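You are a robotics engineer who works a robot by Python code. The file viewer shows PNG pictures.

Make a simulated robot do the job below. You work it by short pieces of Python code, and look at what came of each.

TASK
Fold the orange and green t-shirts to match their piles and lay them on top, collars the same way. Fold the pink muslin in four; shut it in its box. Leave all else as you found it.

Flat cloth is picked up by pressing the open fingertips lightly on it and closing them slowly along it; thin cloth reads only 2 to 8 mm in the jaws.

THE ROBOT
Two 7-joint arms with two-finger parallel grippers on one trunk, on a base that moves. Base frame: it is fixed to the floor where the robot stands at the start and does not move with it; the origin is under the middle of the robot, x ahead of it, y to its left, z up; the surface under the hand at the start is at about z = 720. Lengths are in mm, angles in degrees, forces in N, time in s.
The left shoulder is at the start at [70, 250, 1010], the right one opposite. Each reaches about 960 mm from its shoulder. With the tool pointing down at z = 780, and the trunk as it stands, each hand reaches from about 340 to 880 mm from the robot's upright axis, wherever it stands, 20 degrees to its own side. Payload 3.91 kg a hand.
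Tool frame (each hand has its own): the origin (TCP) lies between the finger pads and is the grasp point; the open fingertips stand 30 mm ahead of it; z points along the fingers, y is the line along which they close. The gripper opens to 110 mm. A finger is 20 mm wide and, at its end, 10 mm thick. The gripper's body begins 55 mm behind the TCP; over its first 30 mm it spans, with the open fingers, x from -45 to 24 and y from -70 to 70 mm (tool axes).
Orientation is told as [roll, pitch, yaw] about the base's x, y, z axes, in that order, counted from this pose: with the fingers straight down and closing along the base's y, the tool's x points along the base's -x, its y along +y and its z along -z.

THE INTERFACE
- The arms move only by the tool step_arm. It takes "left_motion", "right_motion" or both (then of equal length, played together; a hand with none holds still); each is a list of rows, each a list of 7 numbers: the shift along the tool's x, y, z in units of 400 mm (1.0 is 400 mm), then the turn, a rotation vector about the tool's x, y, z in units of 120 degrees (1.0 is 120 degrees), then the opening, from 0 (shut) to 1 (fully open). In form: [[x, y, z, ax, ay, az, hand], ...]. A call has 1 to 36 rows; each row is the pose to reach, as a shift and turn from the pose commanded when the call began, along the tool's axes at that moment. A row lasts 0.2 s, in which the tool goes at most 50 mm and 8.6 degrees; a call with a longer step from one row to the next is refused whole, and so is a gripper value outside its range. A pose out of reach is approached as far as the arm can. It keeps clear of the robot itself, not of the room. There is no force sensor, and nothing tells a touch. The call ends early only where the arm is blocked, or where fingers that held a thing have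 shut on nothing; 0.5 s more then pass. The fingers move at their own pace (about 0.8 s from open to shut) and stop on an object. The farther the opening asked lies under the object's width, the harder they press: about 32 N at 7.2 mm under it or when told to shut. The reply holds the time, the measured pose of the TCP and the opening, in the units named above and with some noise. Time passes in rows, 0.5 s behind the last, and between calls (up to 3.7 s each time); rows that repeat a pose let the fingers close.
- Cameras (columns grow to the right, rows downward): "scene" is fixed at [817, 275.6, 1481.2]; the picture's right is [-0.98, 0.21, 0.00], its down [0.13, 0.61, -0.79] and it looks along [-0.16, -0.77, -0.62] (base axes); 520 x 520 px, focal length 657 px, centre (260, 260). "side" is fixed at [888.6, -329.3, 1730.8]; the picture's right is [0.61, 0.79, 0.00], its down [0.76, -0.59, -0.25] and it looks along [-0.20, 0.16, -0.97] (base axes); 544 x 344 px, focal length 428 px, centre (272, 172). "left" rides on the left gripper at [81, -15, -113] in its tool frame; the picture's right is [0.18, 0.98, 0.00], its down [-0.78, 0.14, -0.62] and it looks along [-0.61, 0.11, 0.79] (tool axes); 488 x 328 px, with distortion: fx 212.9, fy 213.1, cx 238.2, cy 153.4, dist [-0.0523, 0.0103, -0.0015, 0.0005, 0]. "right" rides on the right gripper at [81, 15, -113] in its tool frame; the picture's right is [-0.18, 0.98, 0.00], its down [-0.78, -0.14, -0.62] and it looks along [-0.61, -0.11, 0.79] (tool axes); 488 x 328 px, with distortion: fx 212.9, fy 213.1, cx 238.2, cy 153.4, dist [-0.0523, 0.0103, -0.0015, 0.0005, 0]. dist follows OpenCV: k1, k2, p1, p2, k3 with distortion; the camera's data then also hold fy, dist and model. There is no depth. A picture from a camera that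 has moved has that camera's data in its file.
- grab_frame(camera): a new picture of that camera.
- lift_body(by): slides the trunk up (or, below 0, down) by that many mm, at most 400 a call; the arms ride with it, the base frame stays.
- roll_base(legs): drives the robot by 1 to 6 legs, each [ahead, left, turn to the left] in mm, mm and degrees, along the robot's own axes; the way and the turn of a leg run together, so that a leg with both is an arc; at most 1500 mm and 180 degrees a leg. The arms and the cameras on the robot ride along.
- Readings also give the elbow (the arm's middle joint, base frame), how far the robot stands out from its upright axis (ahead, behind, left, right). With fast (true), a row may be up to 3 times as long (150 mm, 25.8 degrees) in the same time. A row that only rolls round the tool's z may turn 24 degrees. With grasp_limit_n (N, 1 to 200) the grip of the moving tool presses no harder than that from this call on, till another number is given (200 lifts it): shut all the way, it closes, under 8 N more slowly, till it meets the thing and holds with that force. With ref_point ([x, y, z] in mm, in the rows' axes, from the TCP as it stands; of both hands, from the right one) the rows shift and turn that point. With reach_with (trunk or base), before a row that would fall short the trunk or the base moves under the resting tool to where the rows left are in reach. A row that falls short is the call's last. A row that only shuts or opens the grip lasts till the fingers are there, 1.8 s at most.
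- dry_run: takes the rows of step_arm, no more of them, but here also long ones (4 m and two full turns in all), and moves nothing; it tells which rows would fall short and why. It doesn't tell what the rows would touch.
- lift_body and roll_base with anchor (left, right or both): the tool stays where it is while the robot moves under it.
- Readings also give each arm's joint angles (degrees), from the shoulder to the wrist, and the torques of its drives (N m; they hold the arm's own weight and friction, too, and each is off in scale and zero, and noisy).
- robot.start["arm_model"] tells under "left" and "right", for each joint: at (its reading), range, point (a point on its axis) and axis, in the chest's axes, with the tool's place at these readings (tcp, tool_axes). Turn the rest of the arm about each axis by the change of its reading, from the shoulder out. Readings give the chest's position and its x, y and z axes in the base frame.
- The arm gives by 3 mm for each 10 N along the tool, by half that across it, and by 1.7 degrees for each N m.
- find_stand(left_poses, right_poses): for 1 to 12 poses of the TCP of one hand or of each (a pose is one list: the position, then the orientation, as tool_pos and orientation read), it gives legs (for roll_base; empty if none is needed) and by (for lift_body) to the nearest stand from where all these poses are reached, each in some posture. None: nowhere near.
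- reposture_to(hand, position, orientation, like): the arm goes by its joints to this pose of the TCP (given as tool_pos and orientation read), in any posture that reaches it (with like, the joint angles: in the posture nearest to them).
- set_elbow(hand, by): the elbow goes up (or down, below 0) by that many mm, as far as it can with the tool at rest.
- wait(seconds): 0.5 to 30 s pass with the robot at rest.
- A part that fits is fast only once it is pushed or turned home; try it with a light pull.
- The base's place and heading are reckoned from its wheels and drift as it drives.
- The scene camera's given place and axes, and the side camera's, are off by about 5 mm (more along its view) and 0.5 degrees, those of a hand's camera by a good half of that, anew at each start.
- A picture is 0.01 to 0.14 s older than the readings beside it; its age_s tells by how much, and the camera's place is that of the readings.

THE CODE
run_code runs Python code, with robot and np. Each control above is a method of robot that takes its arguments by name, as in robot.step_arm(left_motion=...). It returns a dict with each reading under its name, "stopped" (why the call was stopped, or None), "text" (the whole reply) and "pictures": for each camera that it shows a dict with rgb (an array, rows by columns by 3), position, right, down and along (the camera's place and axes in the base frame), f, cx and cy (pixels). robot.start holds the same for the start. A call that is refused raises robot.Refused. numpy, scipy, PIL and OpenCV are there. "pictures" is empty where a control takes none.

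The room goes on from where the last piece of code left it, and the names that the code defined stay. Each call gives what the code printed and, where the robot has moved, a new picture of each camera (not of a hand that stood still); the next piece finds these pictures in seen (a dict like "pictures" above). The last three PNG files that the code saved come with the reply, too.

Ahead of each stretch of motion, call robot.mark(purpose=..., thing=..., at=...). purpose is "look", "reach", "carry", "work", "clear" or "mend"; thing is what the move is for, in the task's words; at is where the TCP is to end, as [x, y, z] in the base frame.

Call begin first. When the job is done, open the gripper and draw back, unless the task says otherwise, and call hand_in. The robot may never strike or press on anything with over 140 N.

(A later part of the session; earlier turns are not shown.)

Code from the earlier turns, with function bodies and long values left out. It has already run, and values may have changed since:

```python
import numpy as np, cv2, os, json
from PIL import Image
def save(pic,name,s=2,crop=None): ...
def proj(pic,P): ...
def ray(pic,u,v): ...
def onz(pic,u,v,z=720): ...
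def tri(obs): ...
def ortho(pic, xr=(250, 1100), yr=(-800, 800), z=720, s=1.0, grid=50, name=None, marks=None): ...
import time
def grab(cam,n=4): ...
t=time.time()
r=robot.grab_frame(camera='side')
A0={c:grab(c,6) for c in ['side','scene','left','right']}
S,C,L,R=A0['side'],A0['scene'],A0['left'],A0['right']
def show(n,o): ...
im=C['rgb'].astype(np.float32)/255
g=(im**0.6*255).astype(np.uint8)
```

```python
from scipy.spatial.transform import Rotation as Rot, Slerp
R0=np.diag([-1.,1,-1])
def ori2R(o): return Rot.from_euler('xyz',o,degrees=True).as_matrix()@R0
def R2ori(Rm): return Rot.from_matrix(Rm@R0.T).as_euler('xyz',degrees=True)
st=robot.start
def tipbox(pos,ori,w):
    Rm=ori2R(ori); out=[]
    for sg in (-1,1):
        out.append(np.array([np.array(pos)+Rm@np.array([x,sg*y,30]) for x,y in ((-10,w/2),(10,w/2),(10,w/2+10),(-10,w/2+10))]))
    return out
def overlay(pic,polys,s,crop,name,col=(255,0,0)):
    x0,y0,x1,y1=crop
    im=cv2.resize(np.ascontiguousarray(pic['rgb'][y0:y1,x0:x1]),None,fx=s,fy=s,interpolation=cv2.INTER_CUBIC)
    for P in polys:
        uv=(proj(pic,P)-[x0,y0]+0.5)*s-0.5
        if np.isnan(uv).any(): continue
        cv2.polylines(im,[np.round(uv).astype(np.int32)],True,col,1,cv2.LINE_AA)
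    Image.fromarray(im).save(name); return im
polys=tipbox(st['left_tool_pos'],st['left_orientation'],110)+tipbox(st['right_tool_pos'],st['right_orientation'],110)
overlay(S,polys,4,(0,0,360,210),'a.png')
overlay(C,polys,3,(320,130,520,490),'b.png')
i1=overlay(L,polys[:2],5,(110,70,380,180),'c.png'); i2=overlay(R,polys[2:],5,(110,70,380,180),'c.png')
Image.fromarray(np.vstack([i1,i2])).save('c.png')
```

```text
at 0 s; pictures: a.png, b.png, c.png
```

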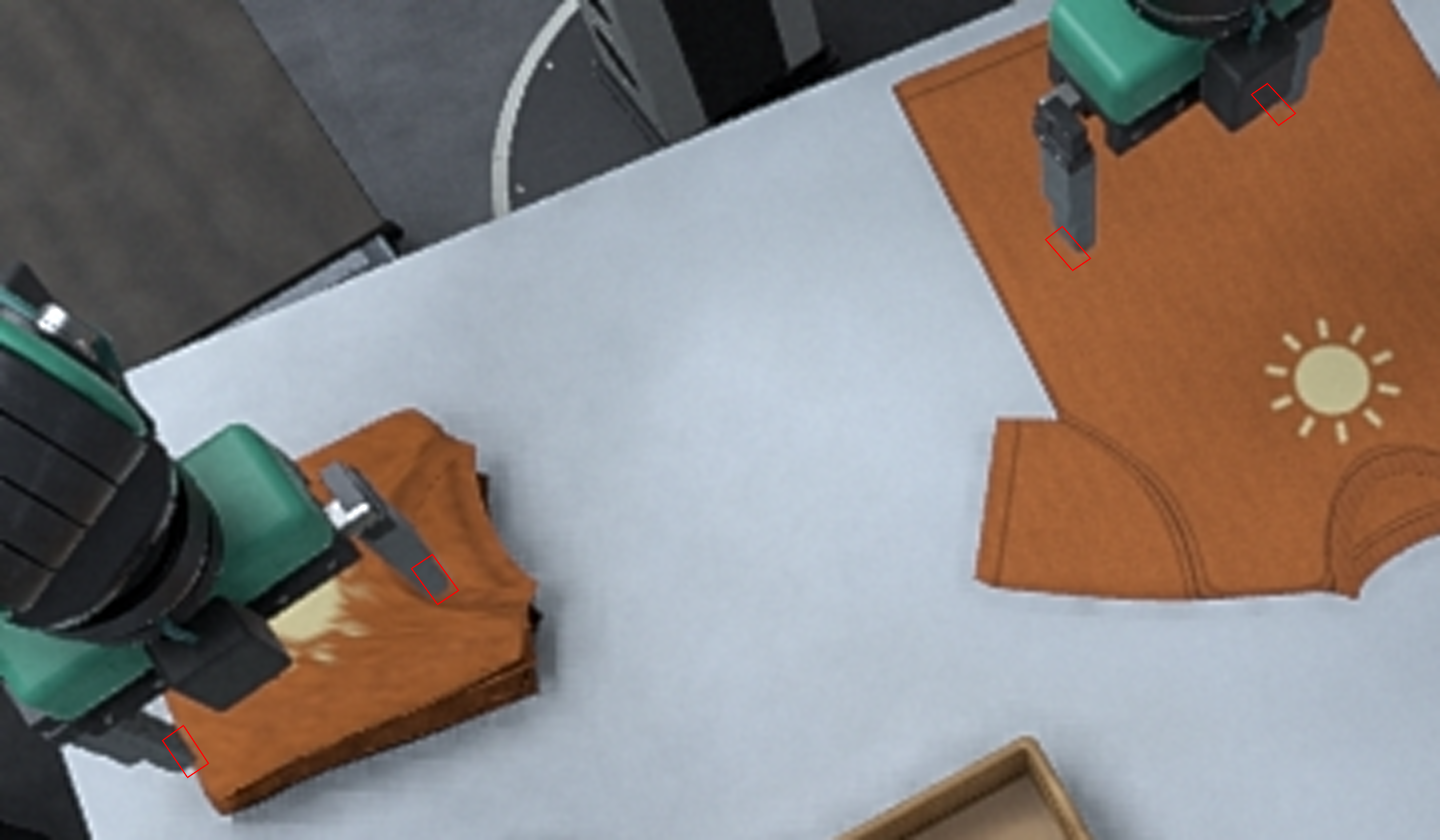

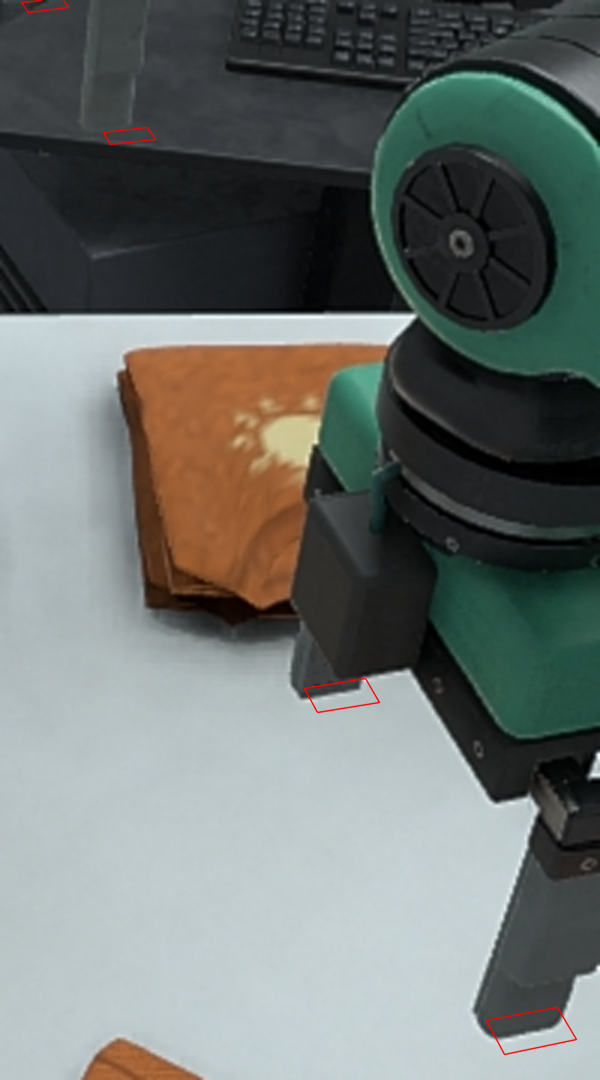

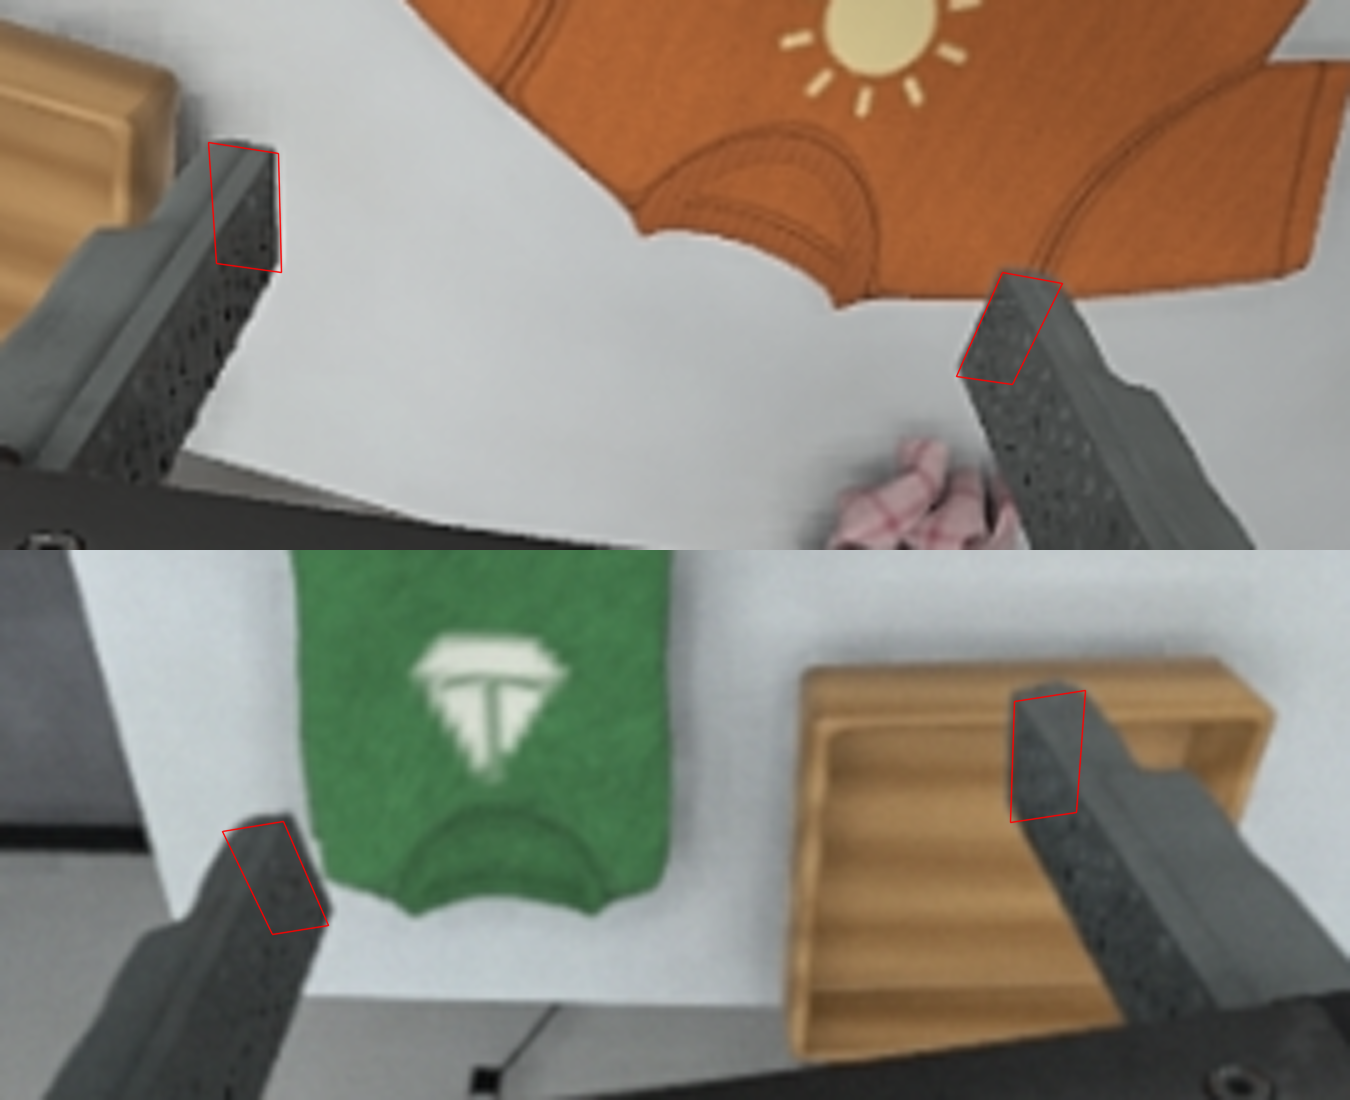

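```python
from scipy.optimize import least_squares
def up(u,v,s,x0=0,y0=0): return (x0+(u+0.5)/s-0.5, y0+(v+0.5)/s-0.5)
def corr(pic,p):
    q=dict(pic); M=np.stack([pic['right'],pic['down'],pic['along']],1)
    q['position']=pic['position']+M@p[:3]
    M2=M@Rot.from_rotvec(np.radians(p[3:6])).as_matrix()
    q['right'],q['down'],q['along']=M2[:,0],M2[:,1],M2[:,2]
    return q
cams={'side':S,'scene':C,'left':L,'right':R}
pts=[ # (zprior, obs)
(None,{'side':up(523,1163,5,20,85),'scene':up(90,193,5,170,230),'right':up(440,1003,7,130,0)}),
(None,{'side':up(725,1066,5,20,85),'scene':up(72,374,5,170,230),'right':up(693,1000,7,130,0)}),
(None,{'side':up(312,795,5,20,85),'scene':up(625,135,5,170,230),'right':up(268,465,7,130,0)}),
(None,{'side':up(625,650,5,20,85),'scene':up(652,425,5,170,230),'right':up(797,470,7,130,0)}),
(None,{'side':up(570,300,5,20,85),'scene':up(1180,515,5,170,230)}),
(None,{'side':up(172,580,5,20,85),'scene':up(958,92,5,170,230)}),
(722,{'side':up(733,433,3),'scene':up(718,953,2),'left':up(489,100,3),'right':(381.5,39.5)}),
(722,{'side':up(749,315,3),'scene':up(873,1030,2)}),
(722,{'side':up(1017,449,3),'left':up(715,351,3),'right':(448,94)}),
(722,{'side':up(1134,395,3),'left':up(836,395,3)}),
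(722,{'side':up(1277,190,3),'left':up(1114,372,3)}),
(722,{'side':up(1170,128,3),'left':up(1143,246,3)}),
(722,{'side':up(999,286,3),'left':up(859,220,3)}),
(None,{'side':up(543,682,3),'scene':up(522,667,2),'left':up(97,197,3),'right':up(805,720-550,5,110,70)}),
(None,{'side':up(772,552,3),'scene':up(542,880,2),'right':up(1273,715-550,5,110,70)}),
(None,{'side':up(903,780,3),'scene':up(232,903,2)}),
(None,{'side':up(668,918,3),'scene':up(260,680,2)}),
(None,{'side':up(665,1020,3),'scene':up(153,472,2)}),
(None,{'side':up(970,840,3),'scene':up(90,688,2)}),
]
fixed=[(polys[0].mean(0),'side',up(1080,236,4)),(polys[3].mean(0),'side',up(433,580,4)),(polys[2].mean(0),'side',up(178,752,4)),
(polys[3].mean(0),'scene',up(106,120,3,320,130)),(polys[0].mean(0),'scene',up(326,681,3,320,130)),(polys[1].mean(0),'scene',up(521,1018,3,320,130))]
names=list(cams)
X0=[tri([(cams[c],*o[c]) for c in o])[0] for _,o in pts]
def res(x):
    cp={c:corr(cams[c],x[6*i:6*i+6]) for i,c in enumerate(names)}
    X=x[24:].reshape(-1,3); r=[]
    for (zp,o),P in zip(pts,X):
        for c in o: r+=list((proj(cp[c],P)-o[c])/0.8)
        if zp: r.append((P[2]-zp)/1.5)
    for P,c,uv in fixed:
        d=np.linalg.norm(P-cp[c]['position'])
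        r+=list((proj(cp[c],P)-uv)/(3.5*cp[c]['f']/d))
    for i,c in enumerate(names):
        sg=[4,4,8,.45,.45,.45] if i<2 else [3.5,3.5,4,.4,.4,.4]
        r+=list(x[6*i:6*i+6]/sg)
    return np.array(r)
sol=least_squares(res,np.r_[np.zeros(24),np.ravel(X0)],loss='soft_l1')
print(sol.x[:24].reshape(4,6).round(2)); print(sol.x[24:].reshape(-1,3).round(0)); print(np.abs(res(sol.x)).max(), np.sqrt((res(sol.x)**2).mean()))
CAL={'side':sol.x[0:6],'scene':sol.x[6:12],'left':np.zeros(6),'right':np.zeros(6)}
def cal(p,c): return corr(p,CAL[c])
Sc=cal(S,'side')
for a,b in [((385/3,160/3),(760/3,3/3)),((93/3,278/3),(760/3,3/3)),((485/3,1030/3),(1630/3,462/3))]:
    p,q=onz(Sc,*a),onz(Sc,*b); print(p.round(),q.round(),np.degrees(np.arctan2(q[0]-p[0],q[1]-p[1])))
```

```text
[[-2.52 -1.09 10.85 -0.16 -0.1  -0.24]
 [-0.14  1.83  3.22 -0.25  0.54 -0.  ]
 [ 1.04 -1.07 -1.13  0.14 -0.05  0.11]
 [ 1.7   0.99 -0.83 -0.07 -0.22  0.09]]
[[ 747. -625.  748.]
 [ 765. -534.  746.]
 [ 555. -615.  750.]
 [ 585. -467.  750.]
 [ 431. -397.  747.]
 [ 431. -615.  750.]
 [ 581. -183.  722.]
 [ 505. -110.  722.]
 [ 730.   -6.  722.]
 [ 755.   99.  722.]
 [ 690.  321.  722.]
 [ 590.  286.  722.]
 [ 612.   73.  722.]
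 [ 663. -418.  772.]
 [ 691. -224.  776.]
 [ 884. -250.  773.]
 [ 856. -441.  776.]
 [ 903. -451.  967.]
 [ 934. -257.  969.]]
4.0434508202929464 0.6488591672389852
[ 197. -272.  720.] [270.  80. 720.] 11.789671177233163
[ 139. -528.  720.] [270.  80. 720.] 12.135083558201579
[ 837. -599.  720.] [1047.  381.  720.] 12.071381914728525
at 0 s; pictures: none, as the robot has not moved
```

```python
TH=-12.0
RT=Rot.from_euler('z',TH,degrees=True).as_matrix()
def T2B(p): return np.asarray(p,float)@RT.T
def B2T(p): return np.asarray(p,float)@RT
def onT(pic,u,v,z=722): return B2T(onz(pic,u,v,z))
def omap(pic,ur=(200,980),vr=(-620,830),z=722,s=1.0,grid=50,name=None,marks=None,gamma=1.0):
    H=int((ur[1]-ur[0])*s); W=int((vr[1]-vr[0])*s)
    U=ur[1]-(np.arange(H))/s; V=vr[1]-(np.arange(W))/s
    UU,VV=np.meshgrid(U,V,indexing='ij')
    uv=proj(pic,T2B(np.stack([UU,VV,np.full_like(UU,z)],-1)))
    uv=np.nan_to_num(uv,nan=-100).clip(-1000,3000).astype(np.float32)
    src=np.asarray(pic['rgb'])
    if gamma!=1: src=((src/255.)**gamma*255).astype(np.uint8)
    im=cv2.remap(src,uv[...,0],uv[...,1],cv2.INTER_CUBIC,borderValue=(0,0,0))
    if grid:
        ov=im.copy()
        for x in range(int(np.ceil(ur[0]/grid)*grid),int(ur[1])+1,grid):
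            r=int(round((ur[1]-x)*s)); cv2.line(ov,(0,r),(W,r),(0,0,255),1)
        for y in range(int(np.ceil(vr[0]/grid)*grid),int(vr[1])+1,grid):
            c=int(round((vr[1]-y)*s)); cv2.line(ov,(c,0),(c,H),(0,0,255),1)
        im=cv2.addWeighted(ov,0.22,im,0.78,0)
        stp=grid if grid*s>=45 else grid*2
        for x in range(int(np.ceil(ur[0]/stp)*stp),int(ur[1])+1,stp):
            r=int(round((ur[1]-x)*s)); cv2.putText(im,str(x),(2,r-2),0,0.45,(255,255,0),1,cv2.LINE_AA)
        for y in range(int(np.ceil(vr[0]/stp)*stp),int(vr[1])+1,stp):
            c=int(round((vr[1]-y)*s)); cv2.putText(im,str(y),(c+2,12),0,0.45,(255,255,0),1,cv2.LINE_AA)
    if marks is not None:
        for m in marks:
            cv2.drawMarker(im,(int(round((vr[1]-m[1])*s)),int(round((ur[1]-m[0])*s))),(255,0,255),cv2.MARKER_CROSS,14,1)
    if name: Image.fromarray(im).save(name)
    return im
def Rt(yaw=0,pitch=0,roll=0):
    """tool orientation in base axes; yaw counted in the table frame, pitch/roll about the yawed axes"""
    return RT@Rot.from_euler('xyz',[roll,pitch,yaw],degrees=True).as_matrix()@R0
HANDS=('left','right')
cmd={}; last={}
def sync(r,hands=HANDS):
    for h in hands:
        g=cmd[h][2] if h in cmd else 110.
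        cmd[h]=(np.array(r[h+'_tool_pos'],float),ori2R(r[h+'_orientation']),g)
def note(r):
    last.update({k:v for k,v in r.items() if k!='pictures'})
sync(st); note(st)
def rep(r=None):
    r=r or last
    for h in HANDS:
        p=B2T(r[h+'_tool_pos']); o=Rot.from_matrix(RT.T@ori2R(r[h+'_orientation'])@R0.T).as_euler('xyz',degrees=True)
        print(h,'T',p.round(1),'rpy',o.round(1),'w',r[h+'_width'],'err',(p-B2T(cmd[h][0])).round(1),'q',np.round(r[h+'_joint angles']).astype(int).tolist(),'elb',B2T(r[h+'_elbow']).round())
    print(' t',r['clock'],'stopped',r['stopped'],'base',r.get('robot x, y, heading'),'chest z',r['chest position'][2])
def W(p,Rm=None,g=None):
    return (None if p is None else T2B(p),Rm,g)
def interp(a,b,t):
    rv=Rot.from_matrix(a[1].T@b[1]).as_rotvec()
    return (a[0]+(b[0]-a[0])*t, a[1]@Rot.from_rotvec(rv*t).as_matrix(), a[2]+(b[2]-a[2])*t)
def plan(segs,start=None):
    """segs: list of dicts {left:W, right:W, v:mm per row, n:min rows}; gives poses per hand"""
    cur=dict(start or cmd); hs=[h for h in HANDS if any(h in s for s in segs)]
    out={h:[] for h in hs}
    for s in segs:
        tg={}; n=s.get('n',1)
        for h in hs:
            w=s.get(h,(None,None,None))
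            tg[h]=tuple(cur[h][i] if w[i] is None else w[i] for i in range(3))
            d=np.linalg.norm(tg[h][0]-cur[h][0]); rv=Rot.from_matrix(cur[h][1].T@tg[h][1]).as_rotvec(); a=np.degrees(np.linalg.norm(rv))
            n=max(n,int(np.ceil(d/s.get('v',45)-1e-6)),int(np.ceil(a/s.get('w',8.2)-1e-6)))
        for k in range(1,n+1):
            for h in hs: out[h].append(interp(cur[h],tg[h],k/n))
        cur.update(tg)
    return out
def rows_of(h,poses,ref=None):
    p0,Rm0,_=ref or cmd[h]
    return [[*(Rm0.T@(p-p0)/400).tolist(),*(np.degrees(Rot.from_matrix(Rm0.T@Rm).as_rotvec())/120).tolist(),float(np.clip(g/110,0,1))] for p,Rm,g in poses]
def play(out,**kw):
    n=len(next(iter(out.values()))); r=None
    nch=int(np.ceil(n/36)); sz=int(np.ceil(n/nch))
    for i in range(0,n,sz):
        args={h+'_motion':rows_of(h,out[h][i:i+sz]) for h in out}
        r=robot.step_arm(**args,**kw); note(r)
        for h in out: cmd[h]=out[h][min(i+sz,n)-1]
        if r['stopped']:
            print('STOPPED',r['stopped']); sync(r,list(out)); break
    return r
def go(segs,**kw):
    r=play(plan(segs),**kw); rep(r); return r
def dry(segs,start=None):
    out=plan(segs,start); n=len(next(iter(out.values())))
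    idx=np.unique(np.round(np.linspace(0,n-1,min(n,36))).astype(int))
    r=robot.dry_run(**{h+'_motion':rows_of(h,[out[h][i] for i in idx]) for h in out})
    print(n,'rows:',r['text']); return r
def mark(purpose,thing,pT): robot.mark(purpose=purpose,thing=thing,at=[float(round(x,1)) for x in T2B(pT)])
_=omap(Sc,name='a.png')
_=omap(Sc,(220,780),(-80,520),s=2,name='b.png')
for P in sol.x[24:].reshape(-1,3): print(B2T(P).round())
```

```text
[ 860. -456.  748.]
[ 859. -364.  746.]
[ 671. -486.  750.]
[ 669. -335.  750.]
[ 504. -298.  747.]
[ 549. -512.  750.]
[606. -58. 722.]
[517.  -3. 722.]
[716. 146. 722.]
[718. 254. 722.]
[609. 457. 722.]
[517. 402. 722.]
[584. 199. 722.]
[ 736. -271.  772.]
[722. -75. 776.]
[917. -60. 773.]
[ 929. -253.  776.]
[ 977. -254.  967.]
[967. -57. 969.]
at 0 s; pictures: a.png, b.png
```

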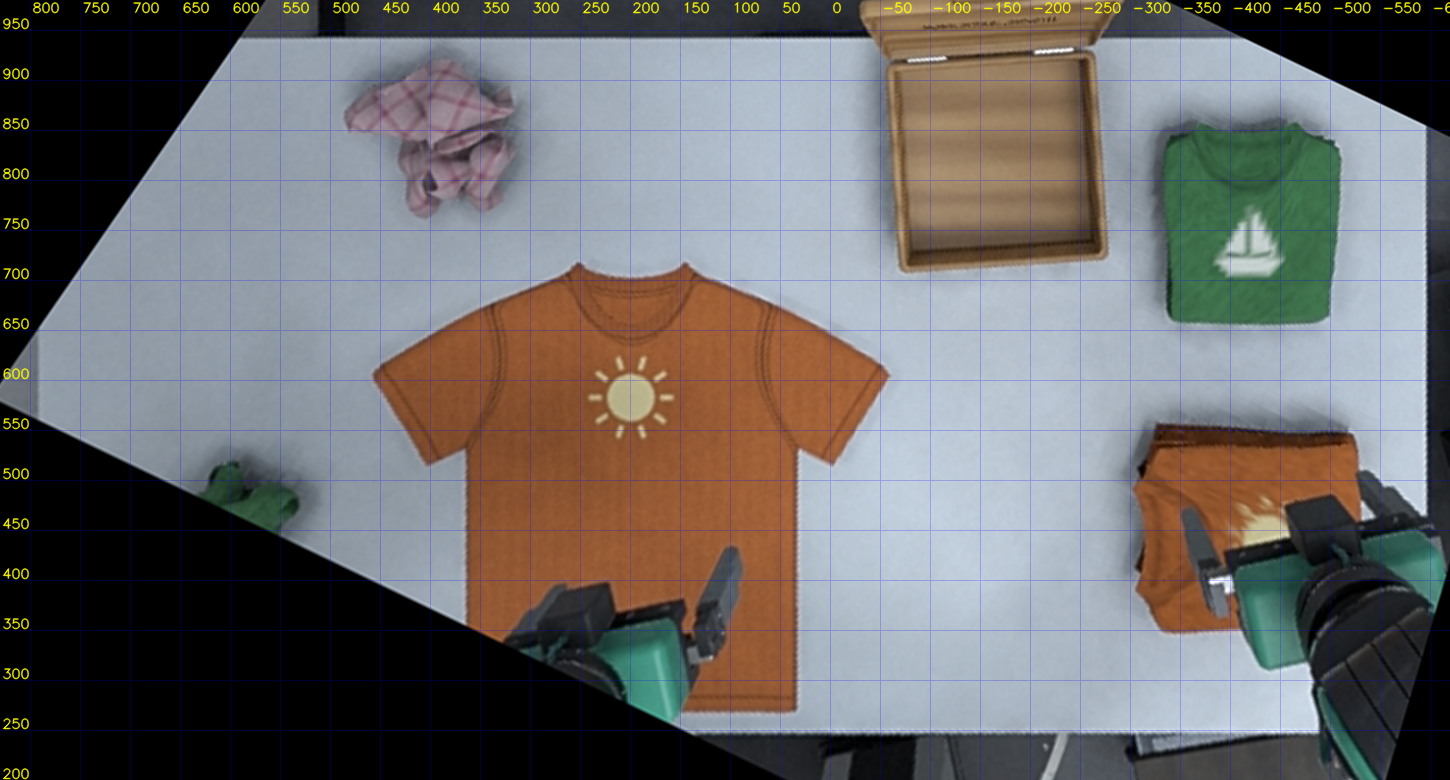

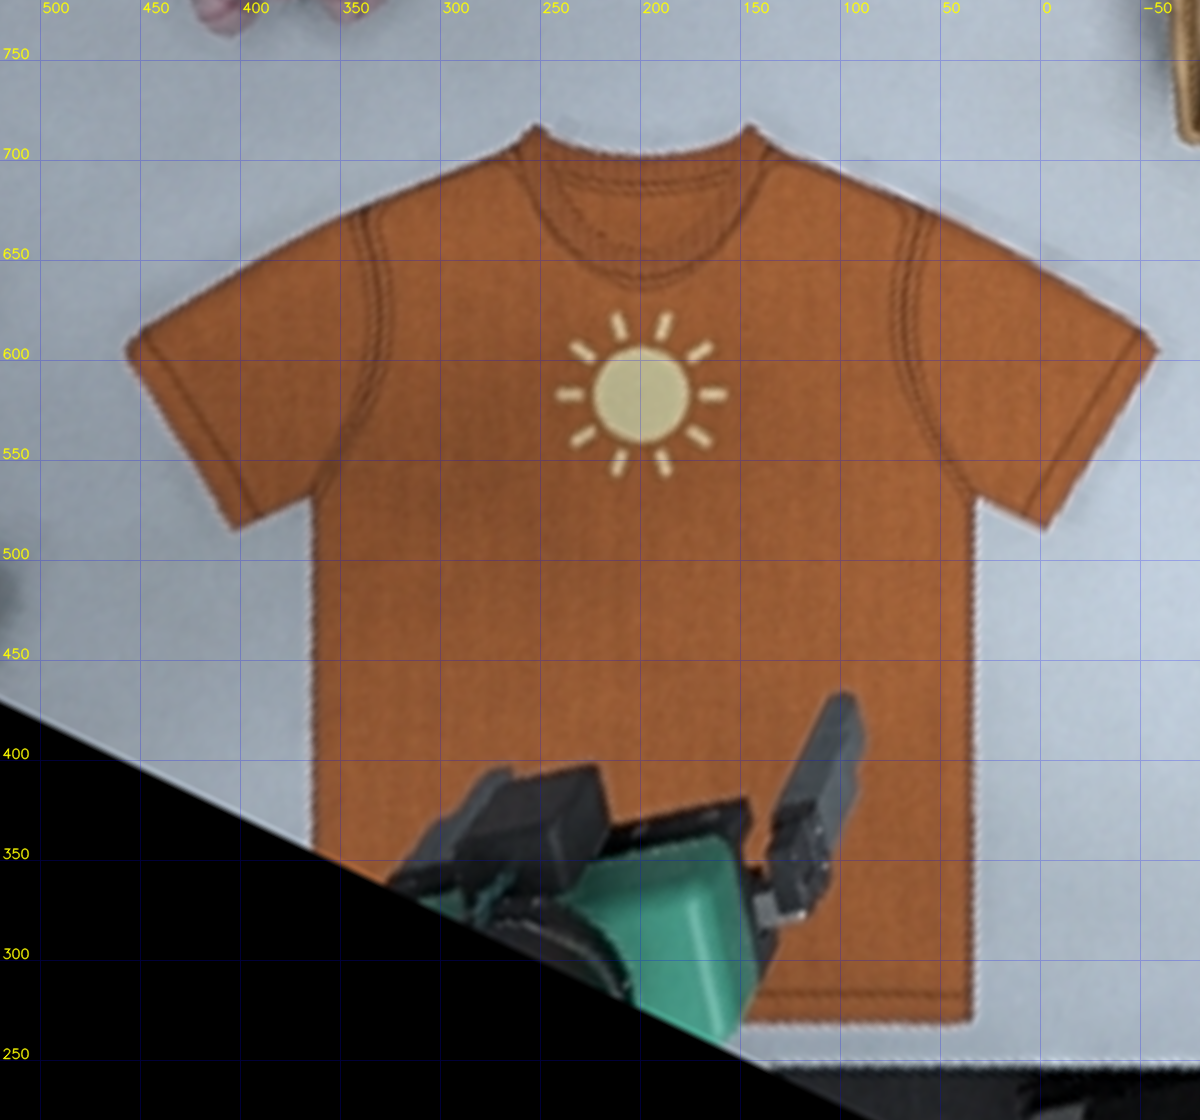

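```python
def Rz(a): return Rot.from_euler('z',a,degrees=True).as_matrix()
def base_now():
    x,y,h=last['robot x, y, heading']; return np.array([x,y,0.]),h
def leg_to(u,v,hT):
    b,h=base_now(); t=T2B([u,v,0]); th=(hT+TH)-h
    d=Rz(-(h+th/2))@(t-b); k=np.sinc(np.radians(th)/2/np.pi)
    return [float(d[0]/k),float(d[1]/k),float(th)]
def from_future(segs,u,v,hT,dz=0):
    """the same hand poses relative to the robot, as if it stood at (u,v,hT) with the trunk dz higher"""
    b,h=base_now(); t=T2B([u,v,0])+[0,0,dz]; M=Rz(h-(hT+TH)); out=[]
    for s in segs:
        q=dict(s)
        for hd in HANDS:
            if hd in s:
                p,Rm,g=s[hd]; q[hd]=(None if p is None else b+M@(p-t),None if Rm is None else M@Rm,g)
        out.append(q)
    return out
def pair(c,ang,half,yl,yr,gl=None,gr=None,tilt=0):
    d=np.array([np.cos(np.radians(ang)),np.sin(np.radians(ang)),0])*half
    return {'left':W(np.array(c)+d,Rt(yl+ang),gl),'right':W(np.array(c)-d,Rt(yr+ang),gr)}
segs=[{'left':W([640,110,960],Rt(0),42),'right':W([340,-120,980],Rt(-90),42)},
      {'left':W([677,109,860],Rt(0),42),'right':W([289,109,860],Rt(-180),42)},
      pair([483,109,750],0,194,0,-180),
      pair([483,200,1000],0,194,0,-180),
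      pair([483,200,1110],0,194,0,-180),
      pair([450,100,1110],45,194,0,-180),
      pair([310,10,1110],90,194,0,-180),
      pair([640,10,755],90,194,0,-180)]
r=dry(from_future(segs,-80,30,-10))
print(r.keys())
```

```text
57 rows: every row is in reach
dict_keys(['stopped', 'text', 'every row is in reach', 'pictures'])
at 0 s; pictures: scene, side
```

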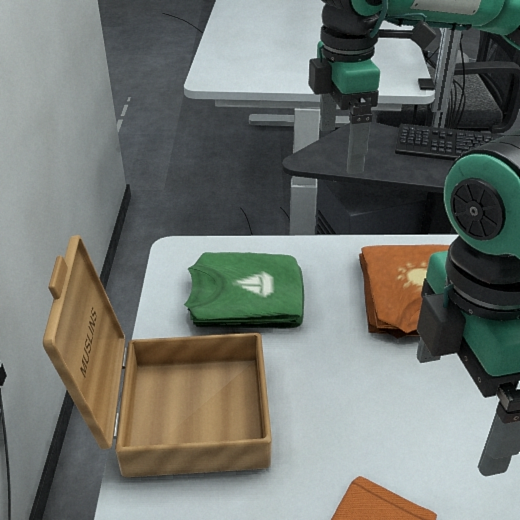

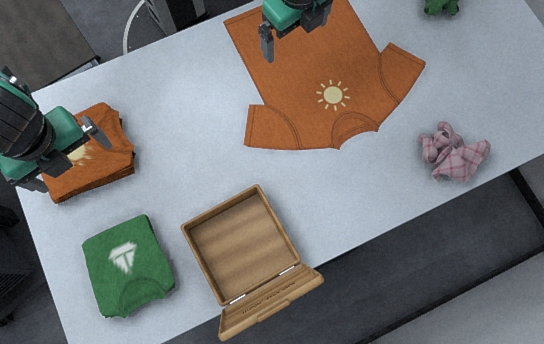

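```python
mark('reach','orange t-shirt',[677,109,750])
segs=[{'left':W([660,40,960],Rt(-5),42),'right':W([360,-200,980],Rt(-95),42)},
      {'left':W([677,109,860],Rt(0),42),'right':W([289,109,860],Rt(-180),42)}]
r=go(from_future(segs,-80,30,-10))
def drive(u,v,hT,**kw):
    lg=leg_to(u,v,hT); r=robot.roll_base(legs=[lg],**kw); note(r); sync(r); print('leg',np.round(lg,1)); rep(r); return r
if not r['stopped']:
    r=drive(-80,30,-10); print(r['text'])
```

```text
left T [667.7 360.1 861.1] rpy [-0.1  0.  22.2] w 41.6 err [-0.8  1.9  1.1] q [103, 29, -106, 69, -76, 84, -131] elb [ 324.  504. 1084.]
right T [307.9 212.4 860.6] rpy [   0.2    0.  -157.8] w 42.3 err [-1.4  0.8  0.6] q [122, -7, -107, 109, -63, 62, 94] elb [ 435.  -93. 1217.]
 t 6.4 stopped None base [-2.7, -0.4, 0.2] chest z 1009.8
leg [-77.3  32.6 -22.2]
left T [678.8 106.3 859.8] rpy [ 0.   0.1 -0.4] w 41.6 err [0. 0. 0.] q [103, 29, -106, 70, -76, 84, -131] elb [ 417.  371. 1084.]
right T [290.6 107.8 859.9] rpy [ 2.000e-01 -1.000e-01  1.796e+02] w 42.3 err [0. 0. 0.] q [122, -7, -107, 109, -63, 62, 94] elb [ 290. -224. 1217.]
 t 8.1 stopped None base [-68.5, 45.0, -22.5] chest z 1009.7
clock: 8.1
left_tool_pos: [686.1, -37.2, 859.8]
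left_orientation: [0.0, 0.1, -12.4]
left_width: 41.6
left_joint angles: [102.8, 28.8, -106.4, 69.5, -76.1, 84.4, -131.4]
left_joint torques: [26.5, -0.94, 8.98, 0.17, 0.14, 0.05, 0.1]
left_elbow: [484.8, 275.9, 1084.1]
right_tool_pos: [306.7, 45.0, 859.9]
right_orientation: [0.2, -0.1, 167.6]
right_width: 42.3
right_joint angles: [122.4, -7.0, -107.0, 109.1, -63.3, 62.4, 94.3]
right_joint torques: [16.38, 4.66, 9.82, -2.75, 0.15, 0.09, -0.04]
right_elbow: [237.1, -278.9, 1217.0]
trunk travel left (down, up): [-445.0, 495.0]
robot x, y, heading: [-68.5, 45.0, -22.5]
stands out: [780.0, 290.0, 510.0, 320.0]
chest position: [-63.2, 44.8, 1009.7]
chest axes: [[0.9232, -0.3843, -0.0049], [0.3843, 0.9232, -0.0014], [0.0051, -0.0006, 1.0]]
at 8 s; pictures: scene, right, left, side
```

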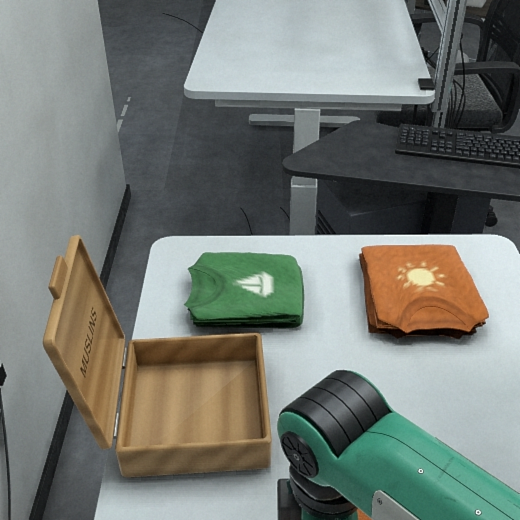

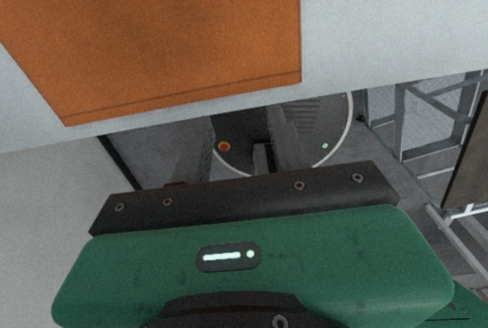

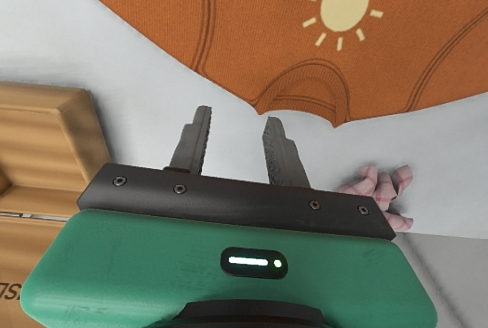

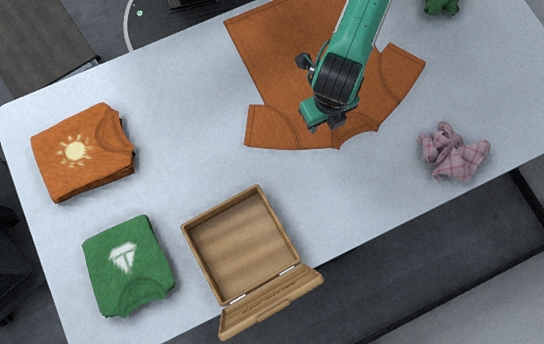

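```python
def look(cams=('side','left','right'),n=3):
    return {c:cal(grab(c,n),c) for c in cams}
A1=look(('side','scene','left','right'),4)
i1=omap(A1['left'],(560,760),(0,400),s=3,marks=[(677,109)])
i2=omap(A1['right'],(200,400),(0,400),s=3,marks=[(289,109)])
Image.fromarray(np.vstack([i1,i2])).save('a.png')
i1=omap(A1['side'],(320,900),(-560,-260),z=750,s=2); i2=omap(A1['scene'],(320,900),(-560,-260),z=750,s=2)
Image.fromarray(np.hstack([i1,i2])).save('b.png')
save((((A1['right']['rgb']/255.)**0.6)*255).astype(np.uint8),'c.png',3)
```

```text
at 8 s; pictures: a.png, b.png, c.png
```

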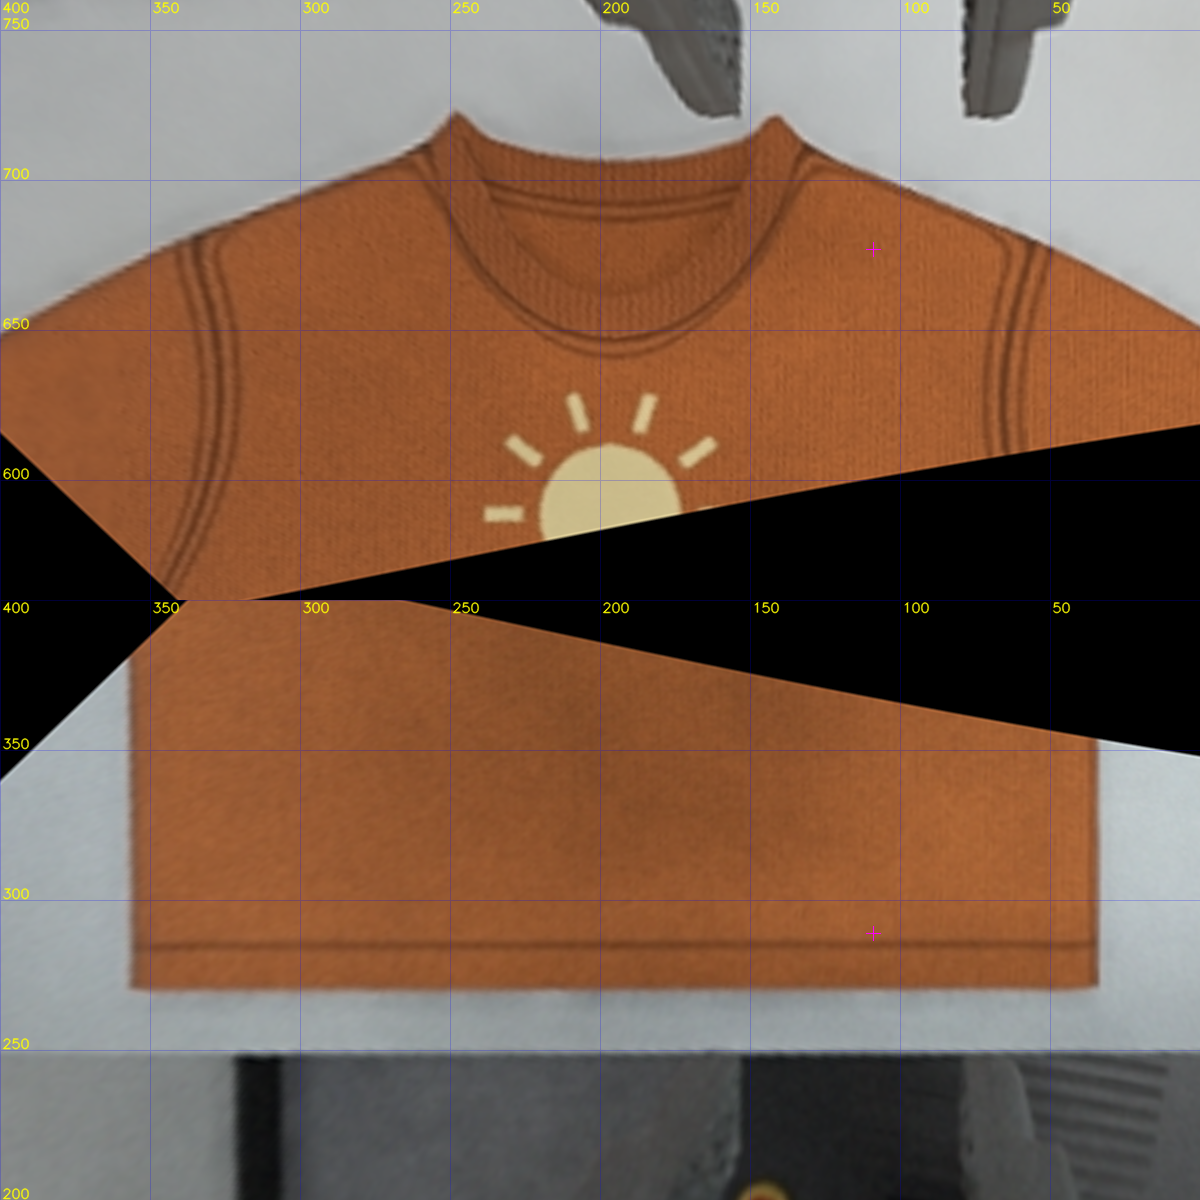

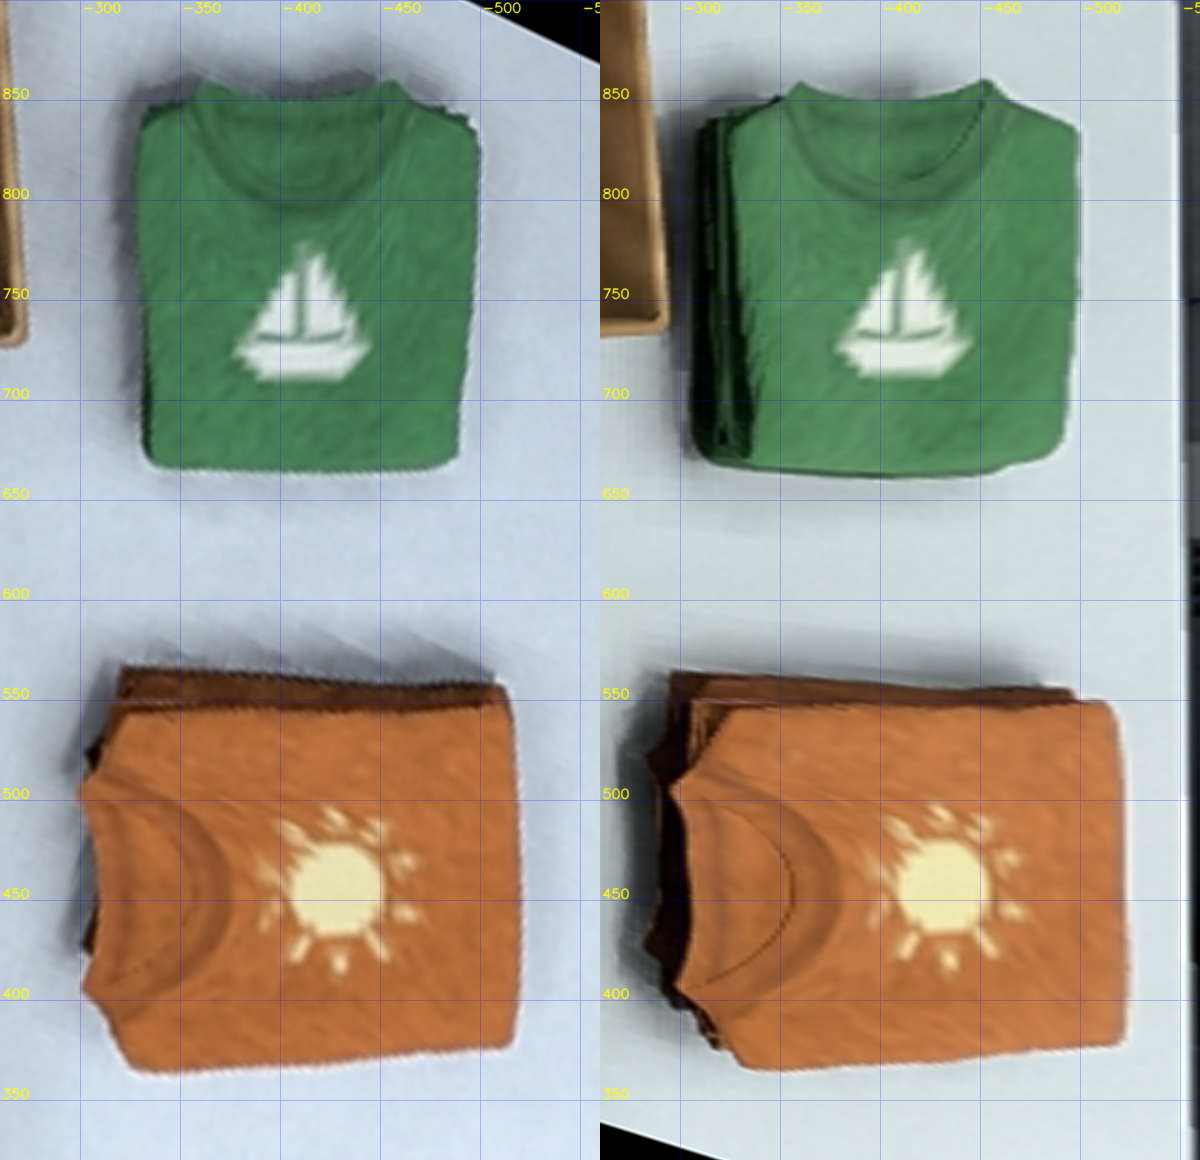

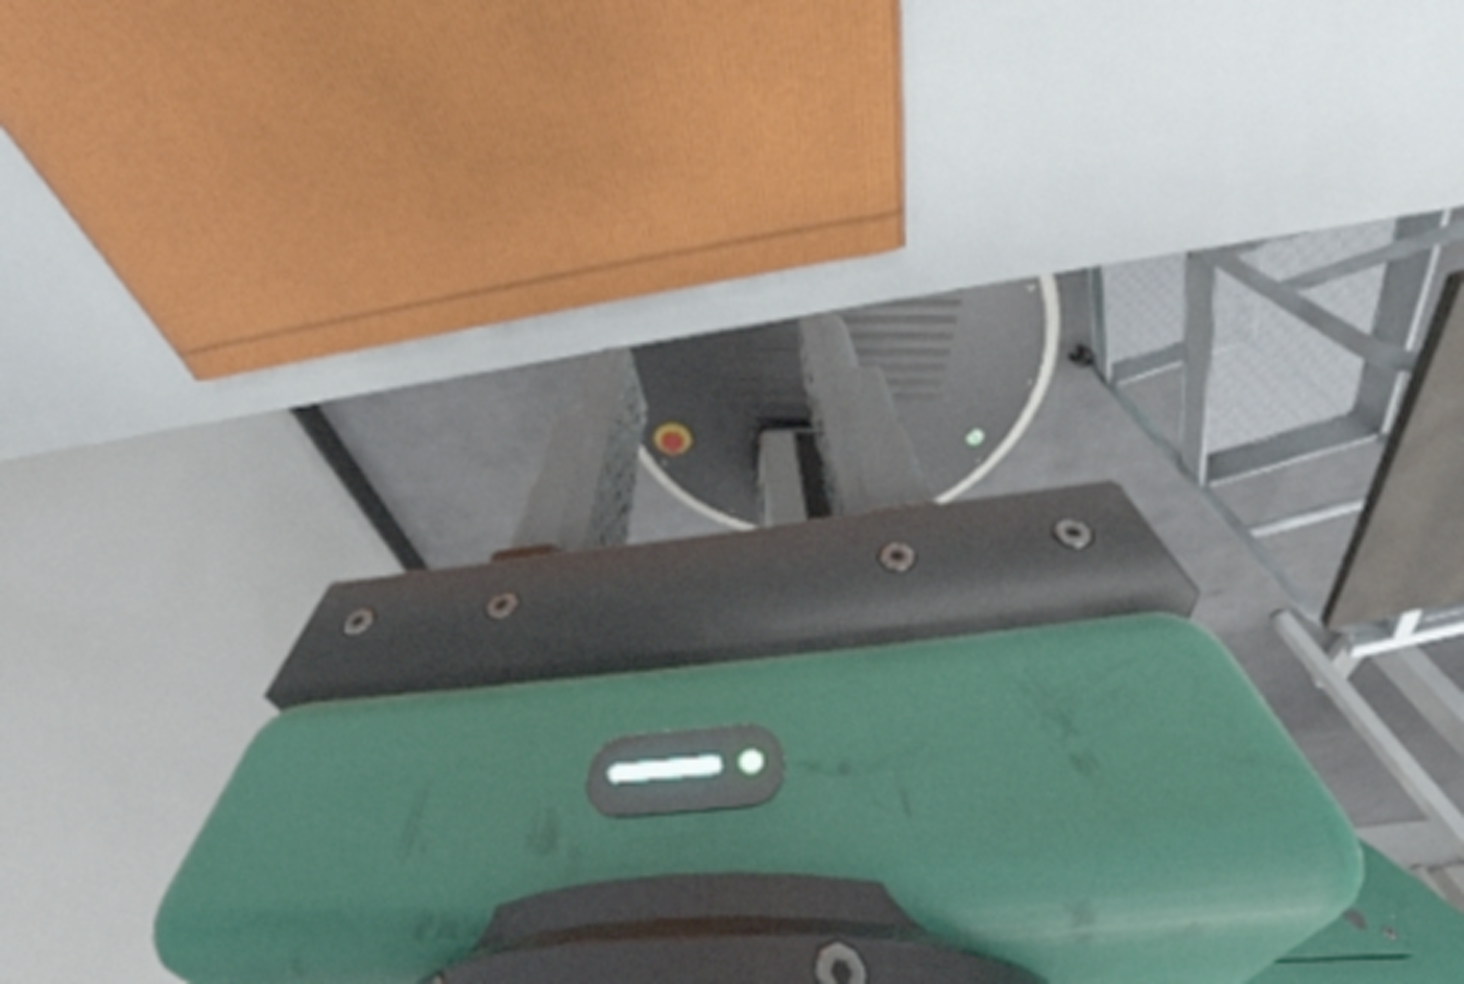

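```python
print('wall',onT(A1['right'],303/3,410/3,0).round(),onT(A1['right'],410/3,568/3,80).round(),onT(A1['right'],422/3,560/3,0).round())
tq0={h:np.array(last[h+'_joint torques']) for h in HANDS}
r=go([{'left':W([680,106,790],Rt(0),42),'right':W([289,108,790],Rt(-180),42),'v':36},
      {'left':W([680,106,764],Rt(0),42),'right':W([289,108,764],Rt(-180),42),'v':14}])
print(r['left_joint torques'],r['right_joint torques'])
A2=look(('left','right'),3)
def zfit(p1,p2,ur,vr,zs):
    out=[]
    for z in zs:
        a=omap(p1,ur,vr,z=z,s=3,grid=0).astype(np.float32).mean(2); b=omap(p2,ur,vr,z=z,s=3,grid=0).astype(np.float32).mean(2)
        m=cv2.erode(((a>5)&(b>5)).astype(np.uint8),np.ones((25,25)))>0
        fa=cv2.GaussianBlur(a,(0,0),2)-cv2.GaussianBlur(a,(0,0),6); fb=cv2.GaussianBlur(b,(0,0),2)-cv2.GaussianBlur(b,(0,0),6)
        out.append(np.corrcoef(fa[m],fb[m])[0,1])
    return dict(zip(zs,np.round(out,2)))
print(zfit(A1['left'],A2['left'],(610,680),(30,280),range(712,728)))
print(zfit(A1['right'],A2['right'],(255,360),(-10,70),range(712,728)))
i1=omap(A2['left'],(560,760),(0,400),s=3,marks=[(680,106)])
i2=omap(A2['right'],(200,400),(0,400),s=3,marks=[(289,108)])
Image.fromarray(np.vstack([i1,i2])).save('a.png')
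```

```text
wall [-118.  958.    0.] [-475.  891.   80.] [-532.  923.    0.]
left T [679.2 105.6 763.9] rpy [-0.1  0.1  0.2] w 41.6 err [-0.8 -0.4 -0.1] q [95, 28, -108, 69, -80, 77, -130] elb [ 424.  367. 1036.]
right T [287.9 107.9 764.3] rpy [-1.000e-01  0.000e+00 -1.799e+02] w 42.3 err [-1.1 -0.1  0.3] q [116, -12, -116, 109, -73, 54, 99] elb [ 312. -193. 1171.]
 t 9.4 stopped None base [-68.5, 44.9, -22.5] chest z 1009.8
[26.26, 0.4, 8.84, 0.25, -0.06, 0.1, 0.05] [16.81, 4.19, 9.86, -1.23, 0.03, 0.01, 0.05]
{712: np.float64(0.41), 713: np.float64(0.48), 714: np.float64(0.54), 715: np.float64(0.61), 716: np.float64(0.68), 717: np.float64(0.75), 718: np.float64(0.82), 719: np.float64(0.87), 720: np.float64(0.91), 721: np.float64(0.92), 722: np.float64(0.91), 723: np.float64(0.87), 724: np.float64(0.81), 725: np.float64(0.72), 726: np.float64(0.63), 727: np.float64(0.53)}
{712: np.float64(0.69), 713: np.float64(0.68), 714: np.float64(0.67), 715: np.float64(0.65), 716: np.float64(0.62), 717: np.float64(0.59), 718: np.float64(0.56), 719: np.float64(0.52), 720: np.float64(0.48), 721: np.float64(0.43), 722: np.float64(0.38), 723: np.float64(0.32), 724: np.float64(0.26), 725: np.float64(0.2), 726: np.float64(0.14), 727: np.float64(0.07)}
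at 9 s; pictures: scene, right, left, side, a.png
```

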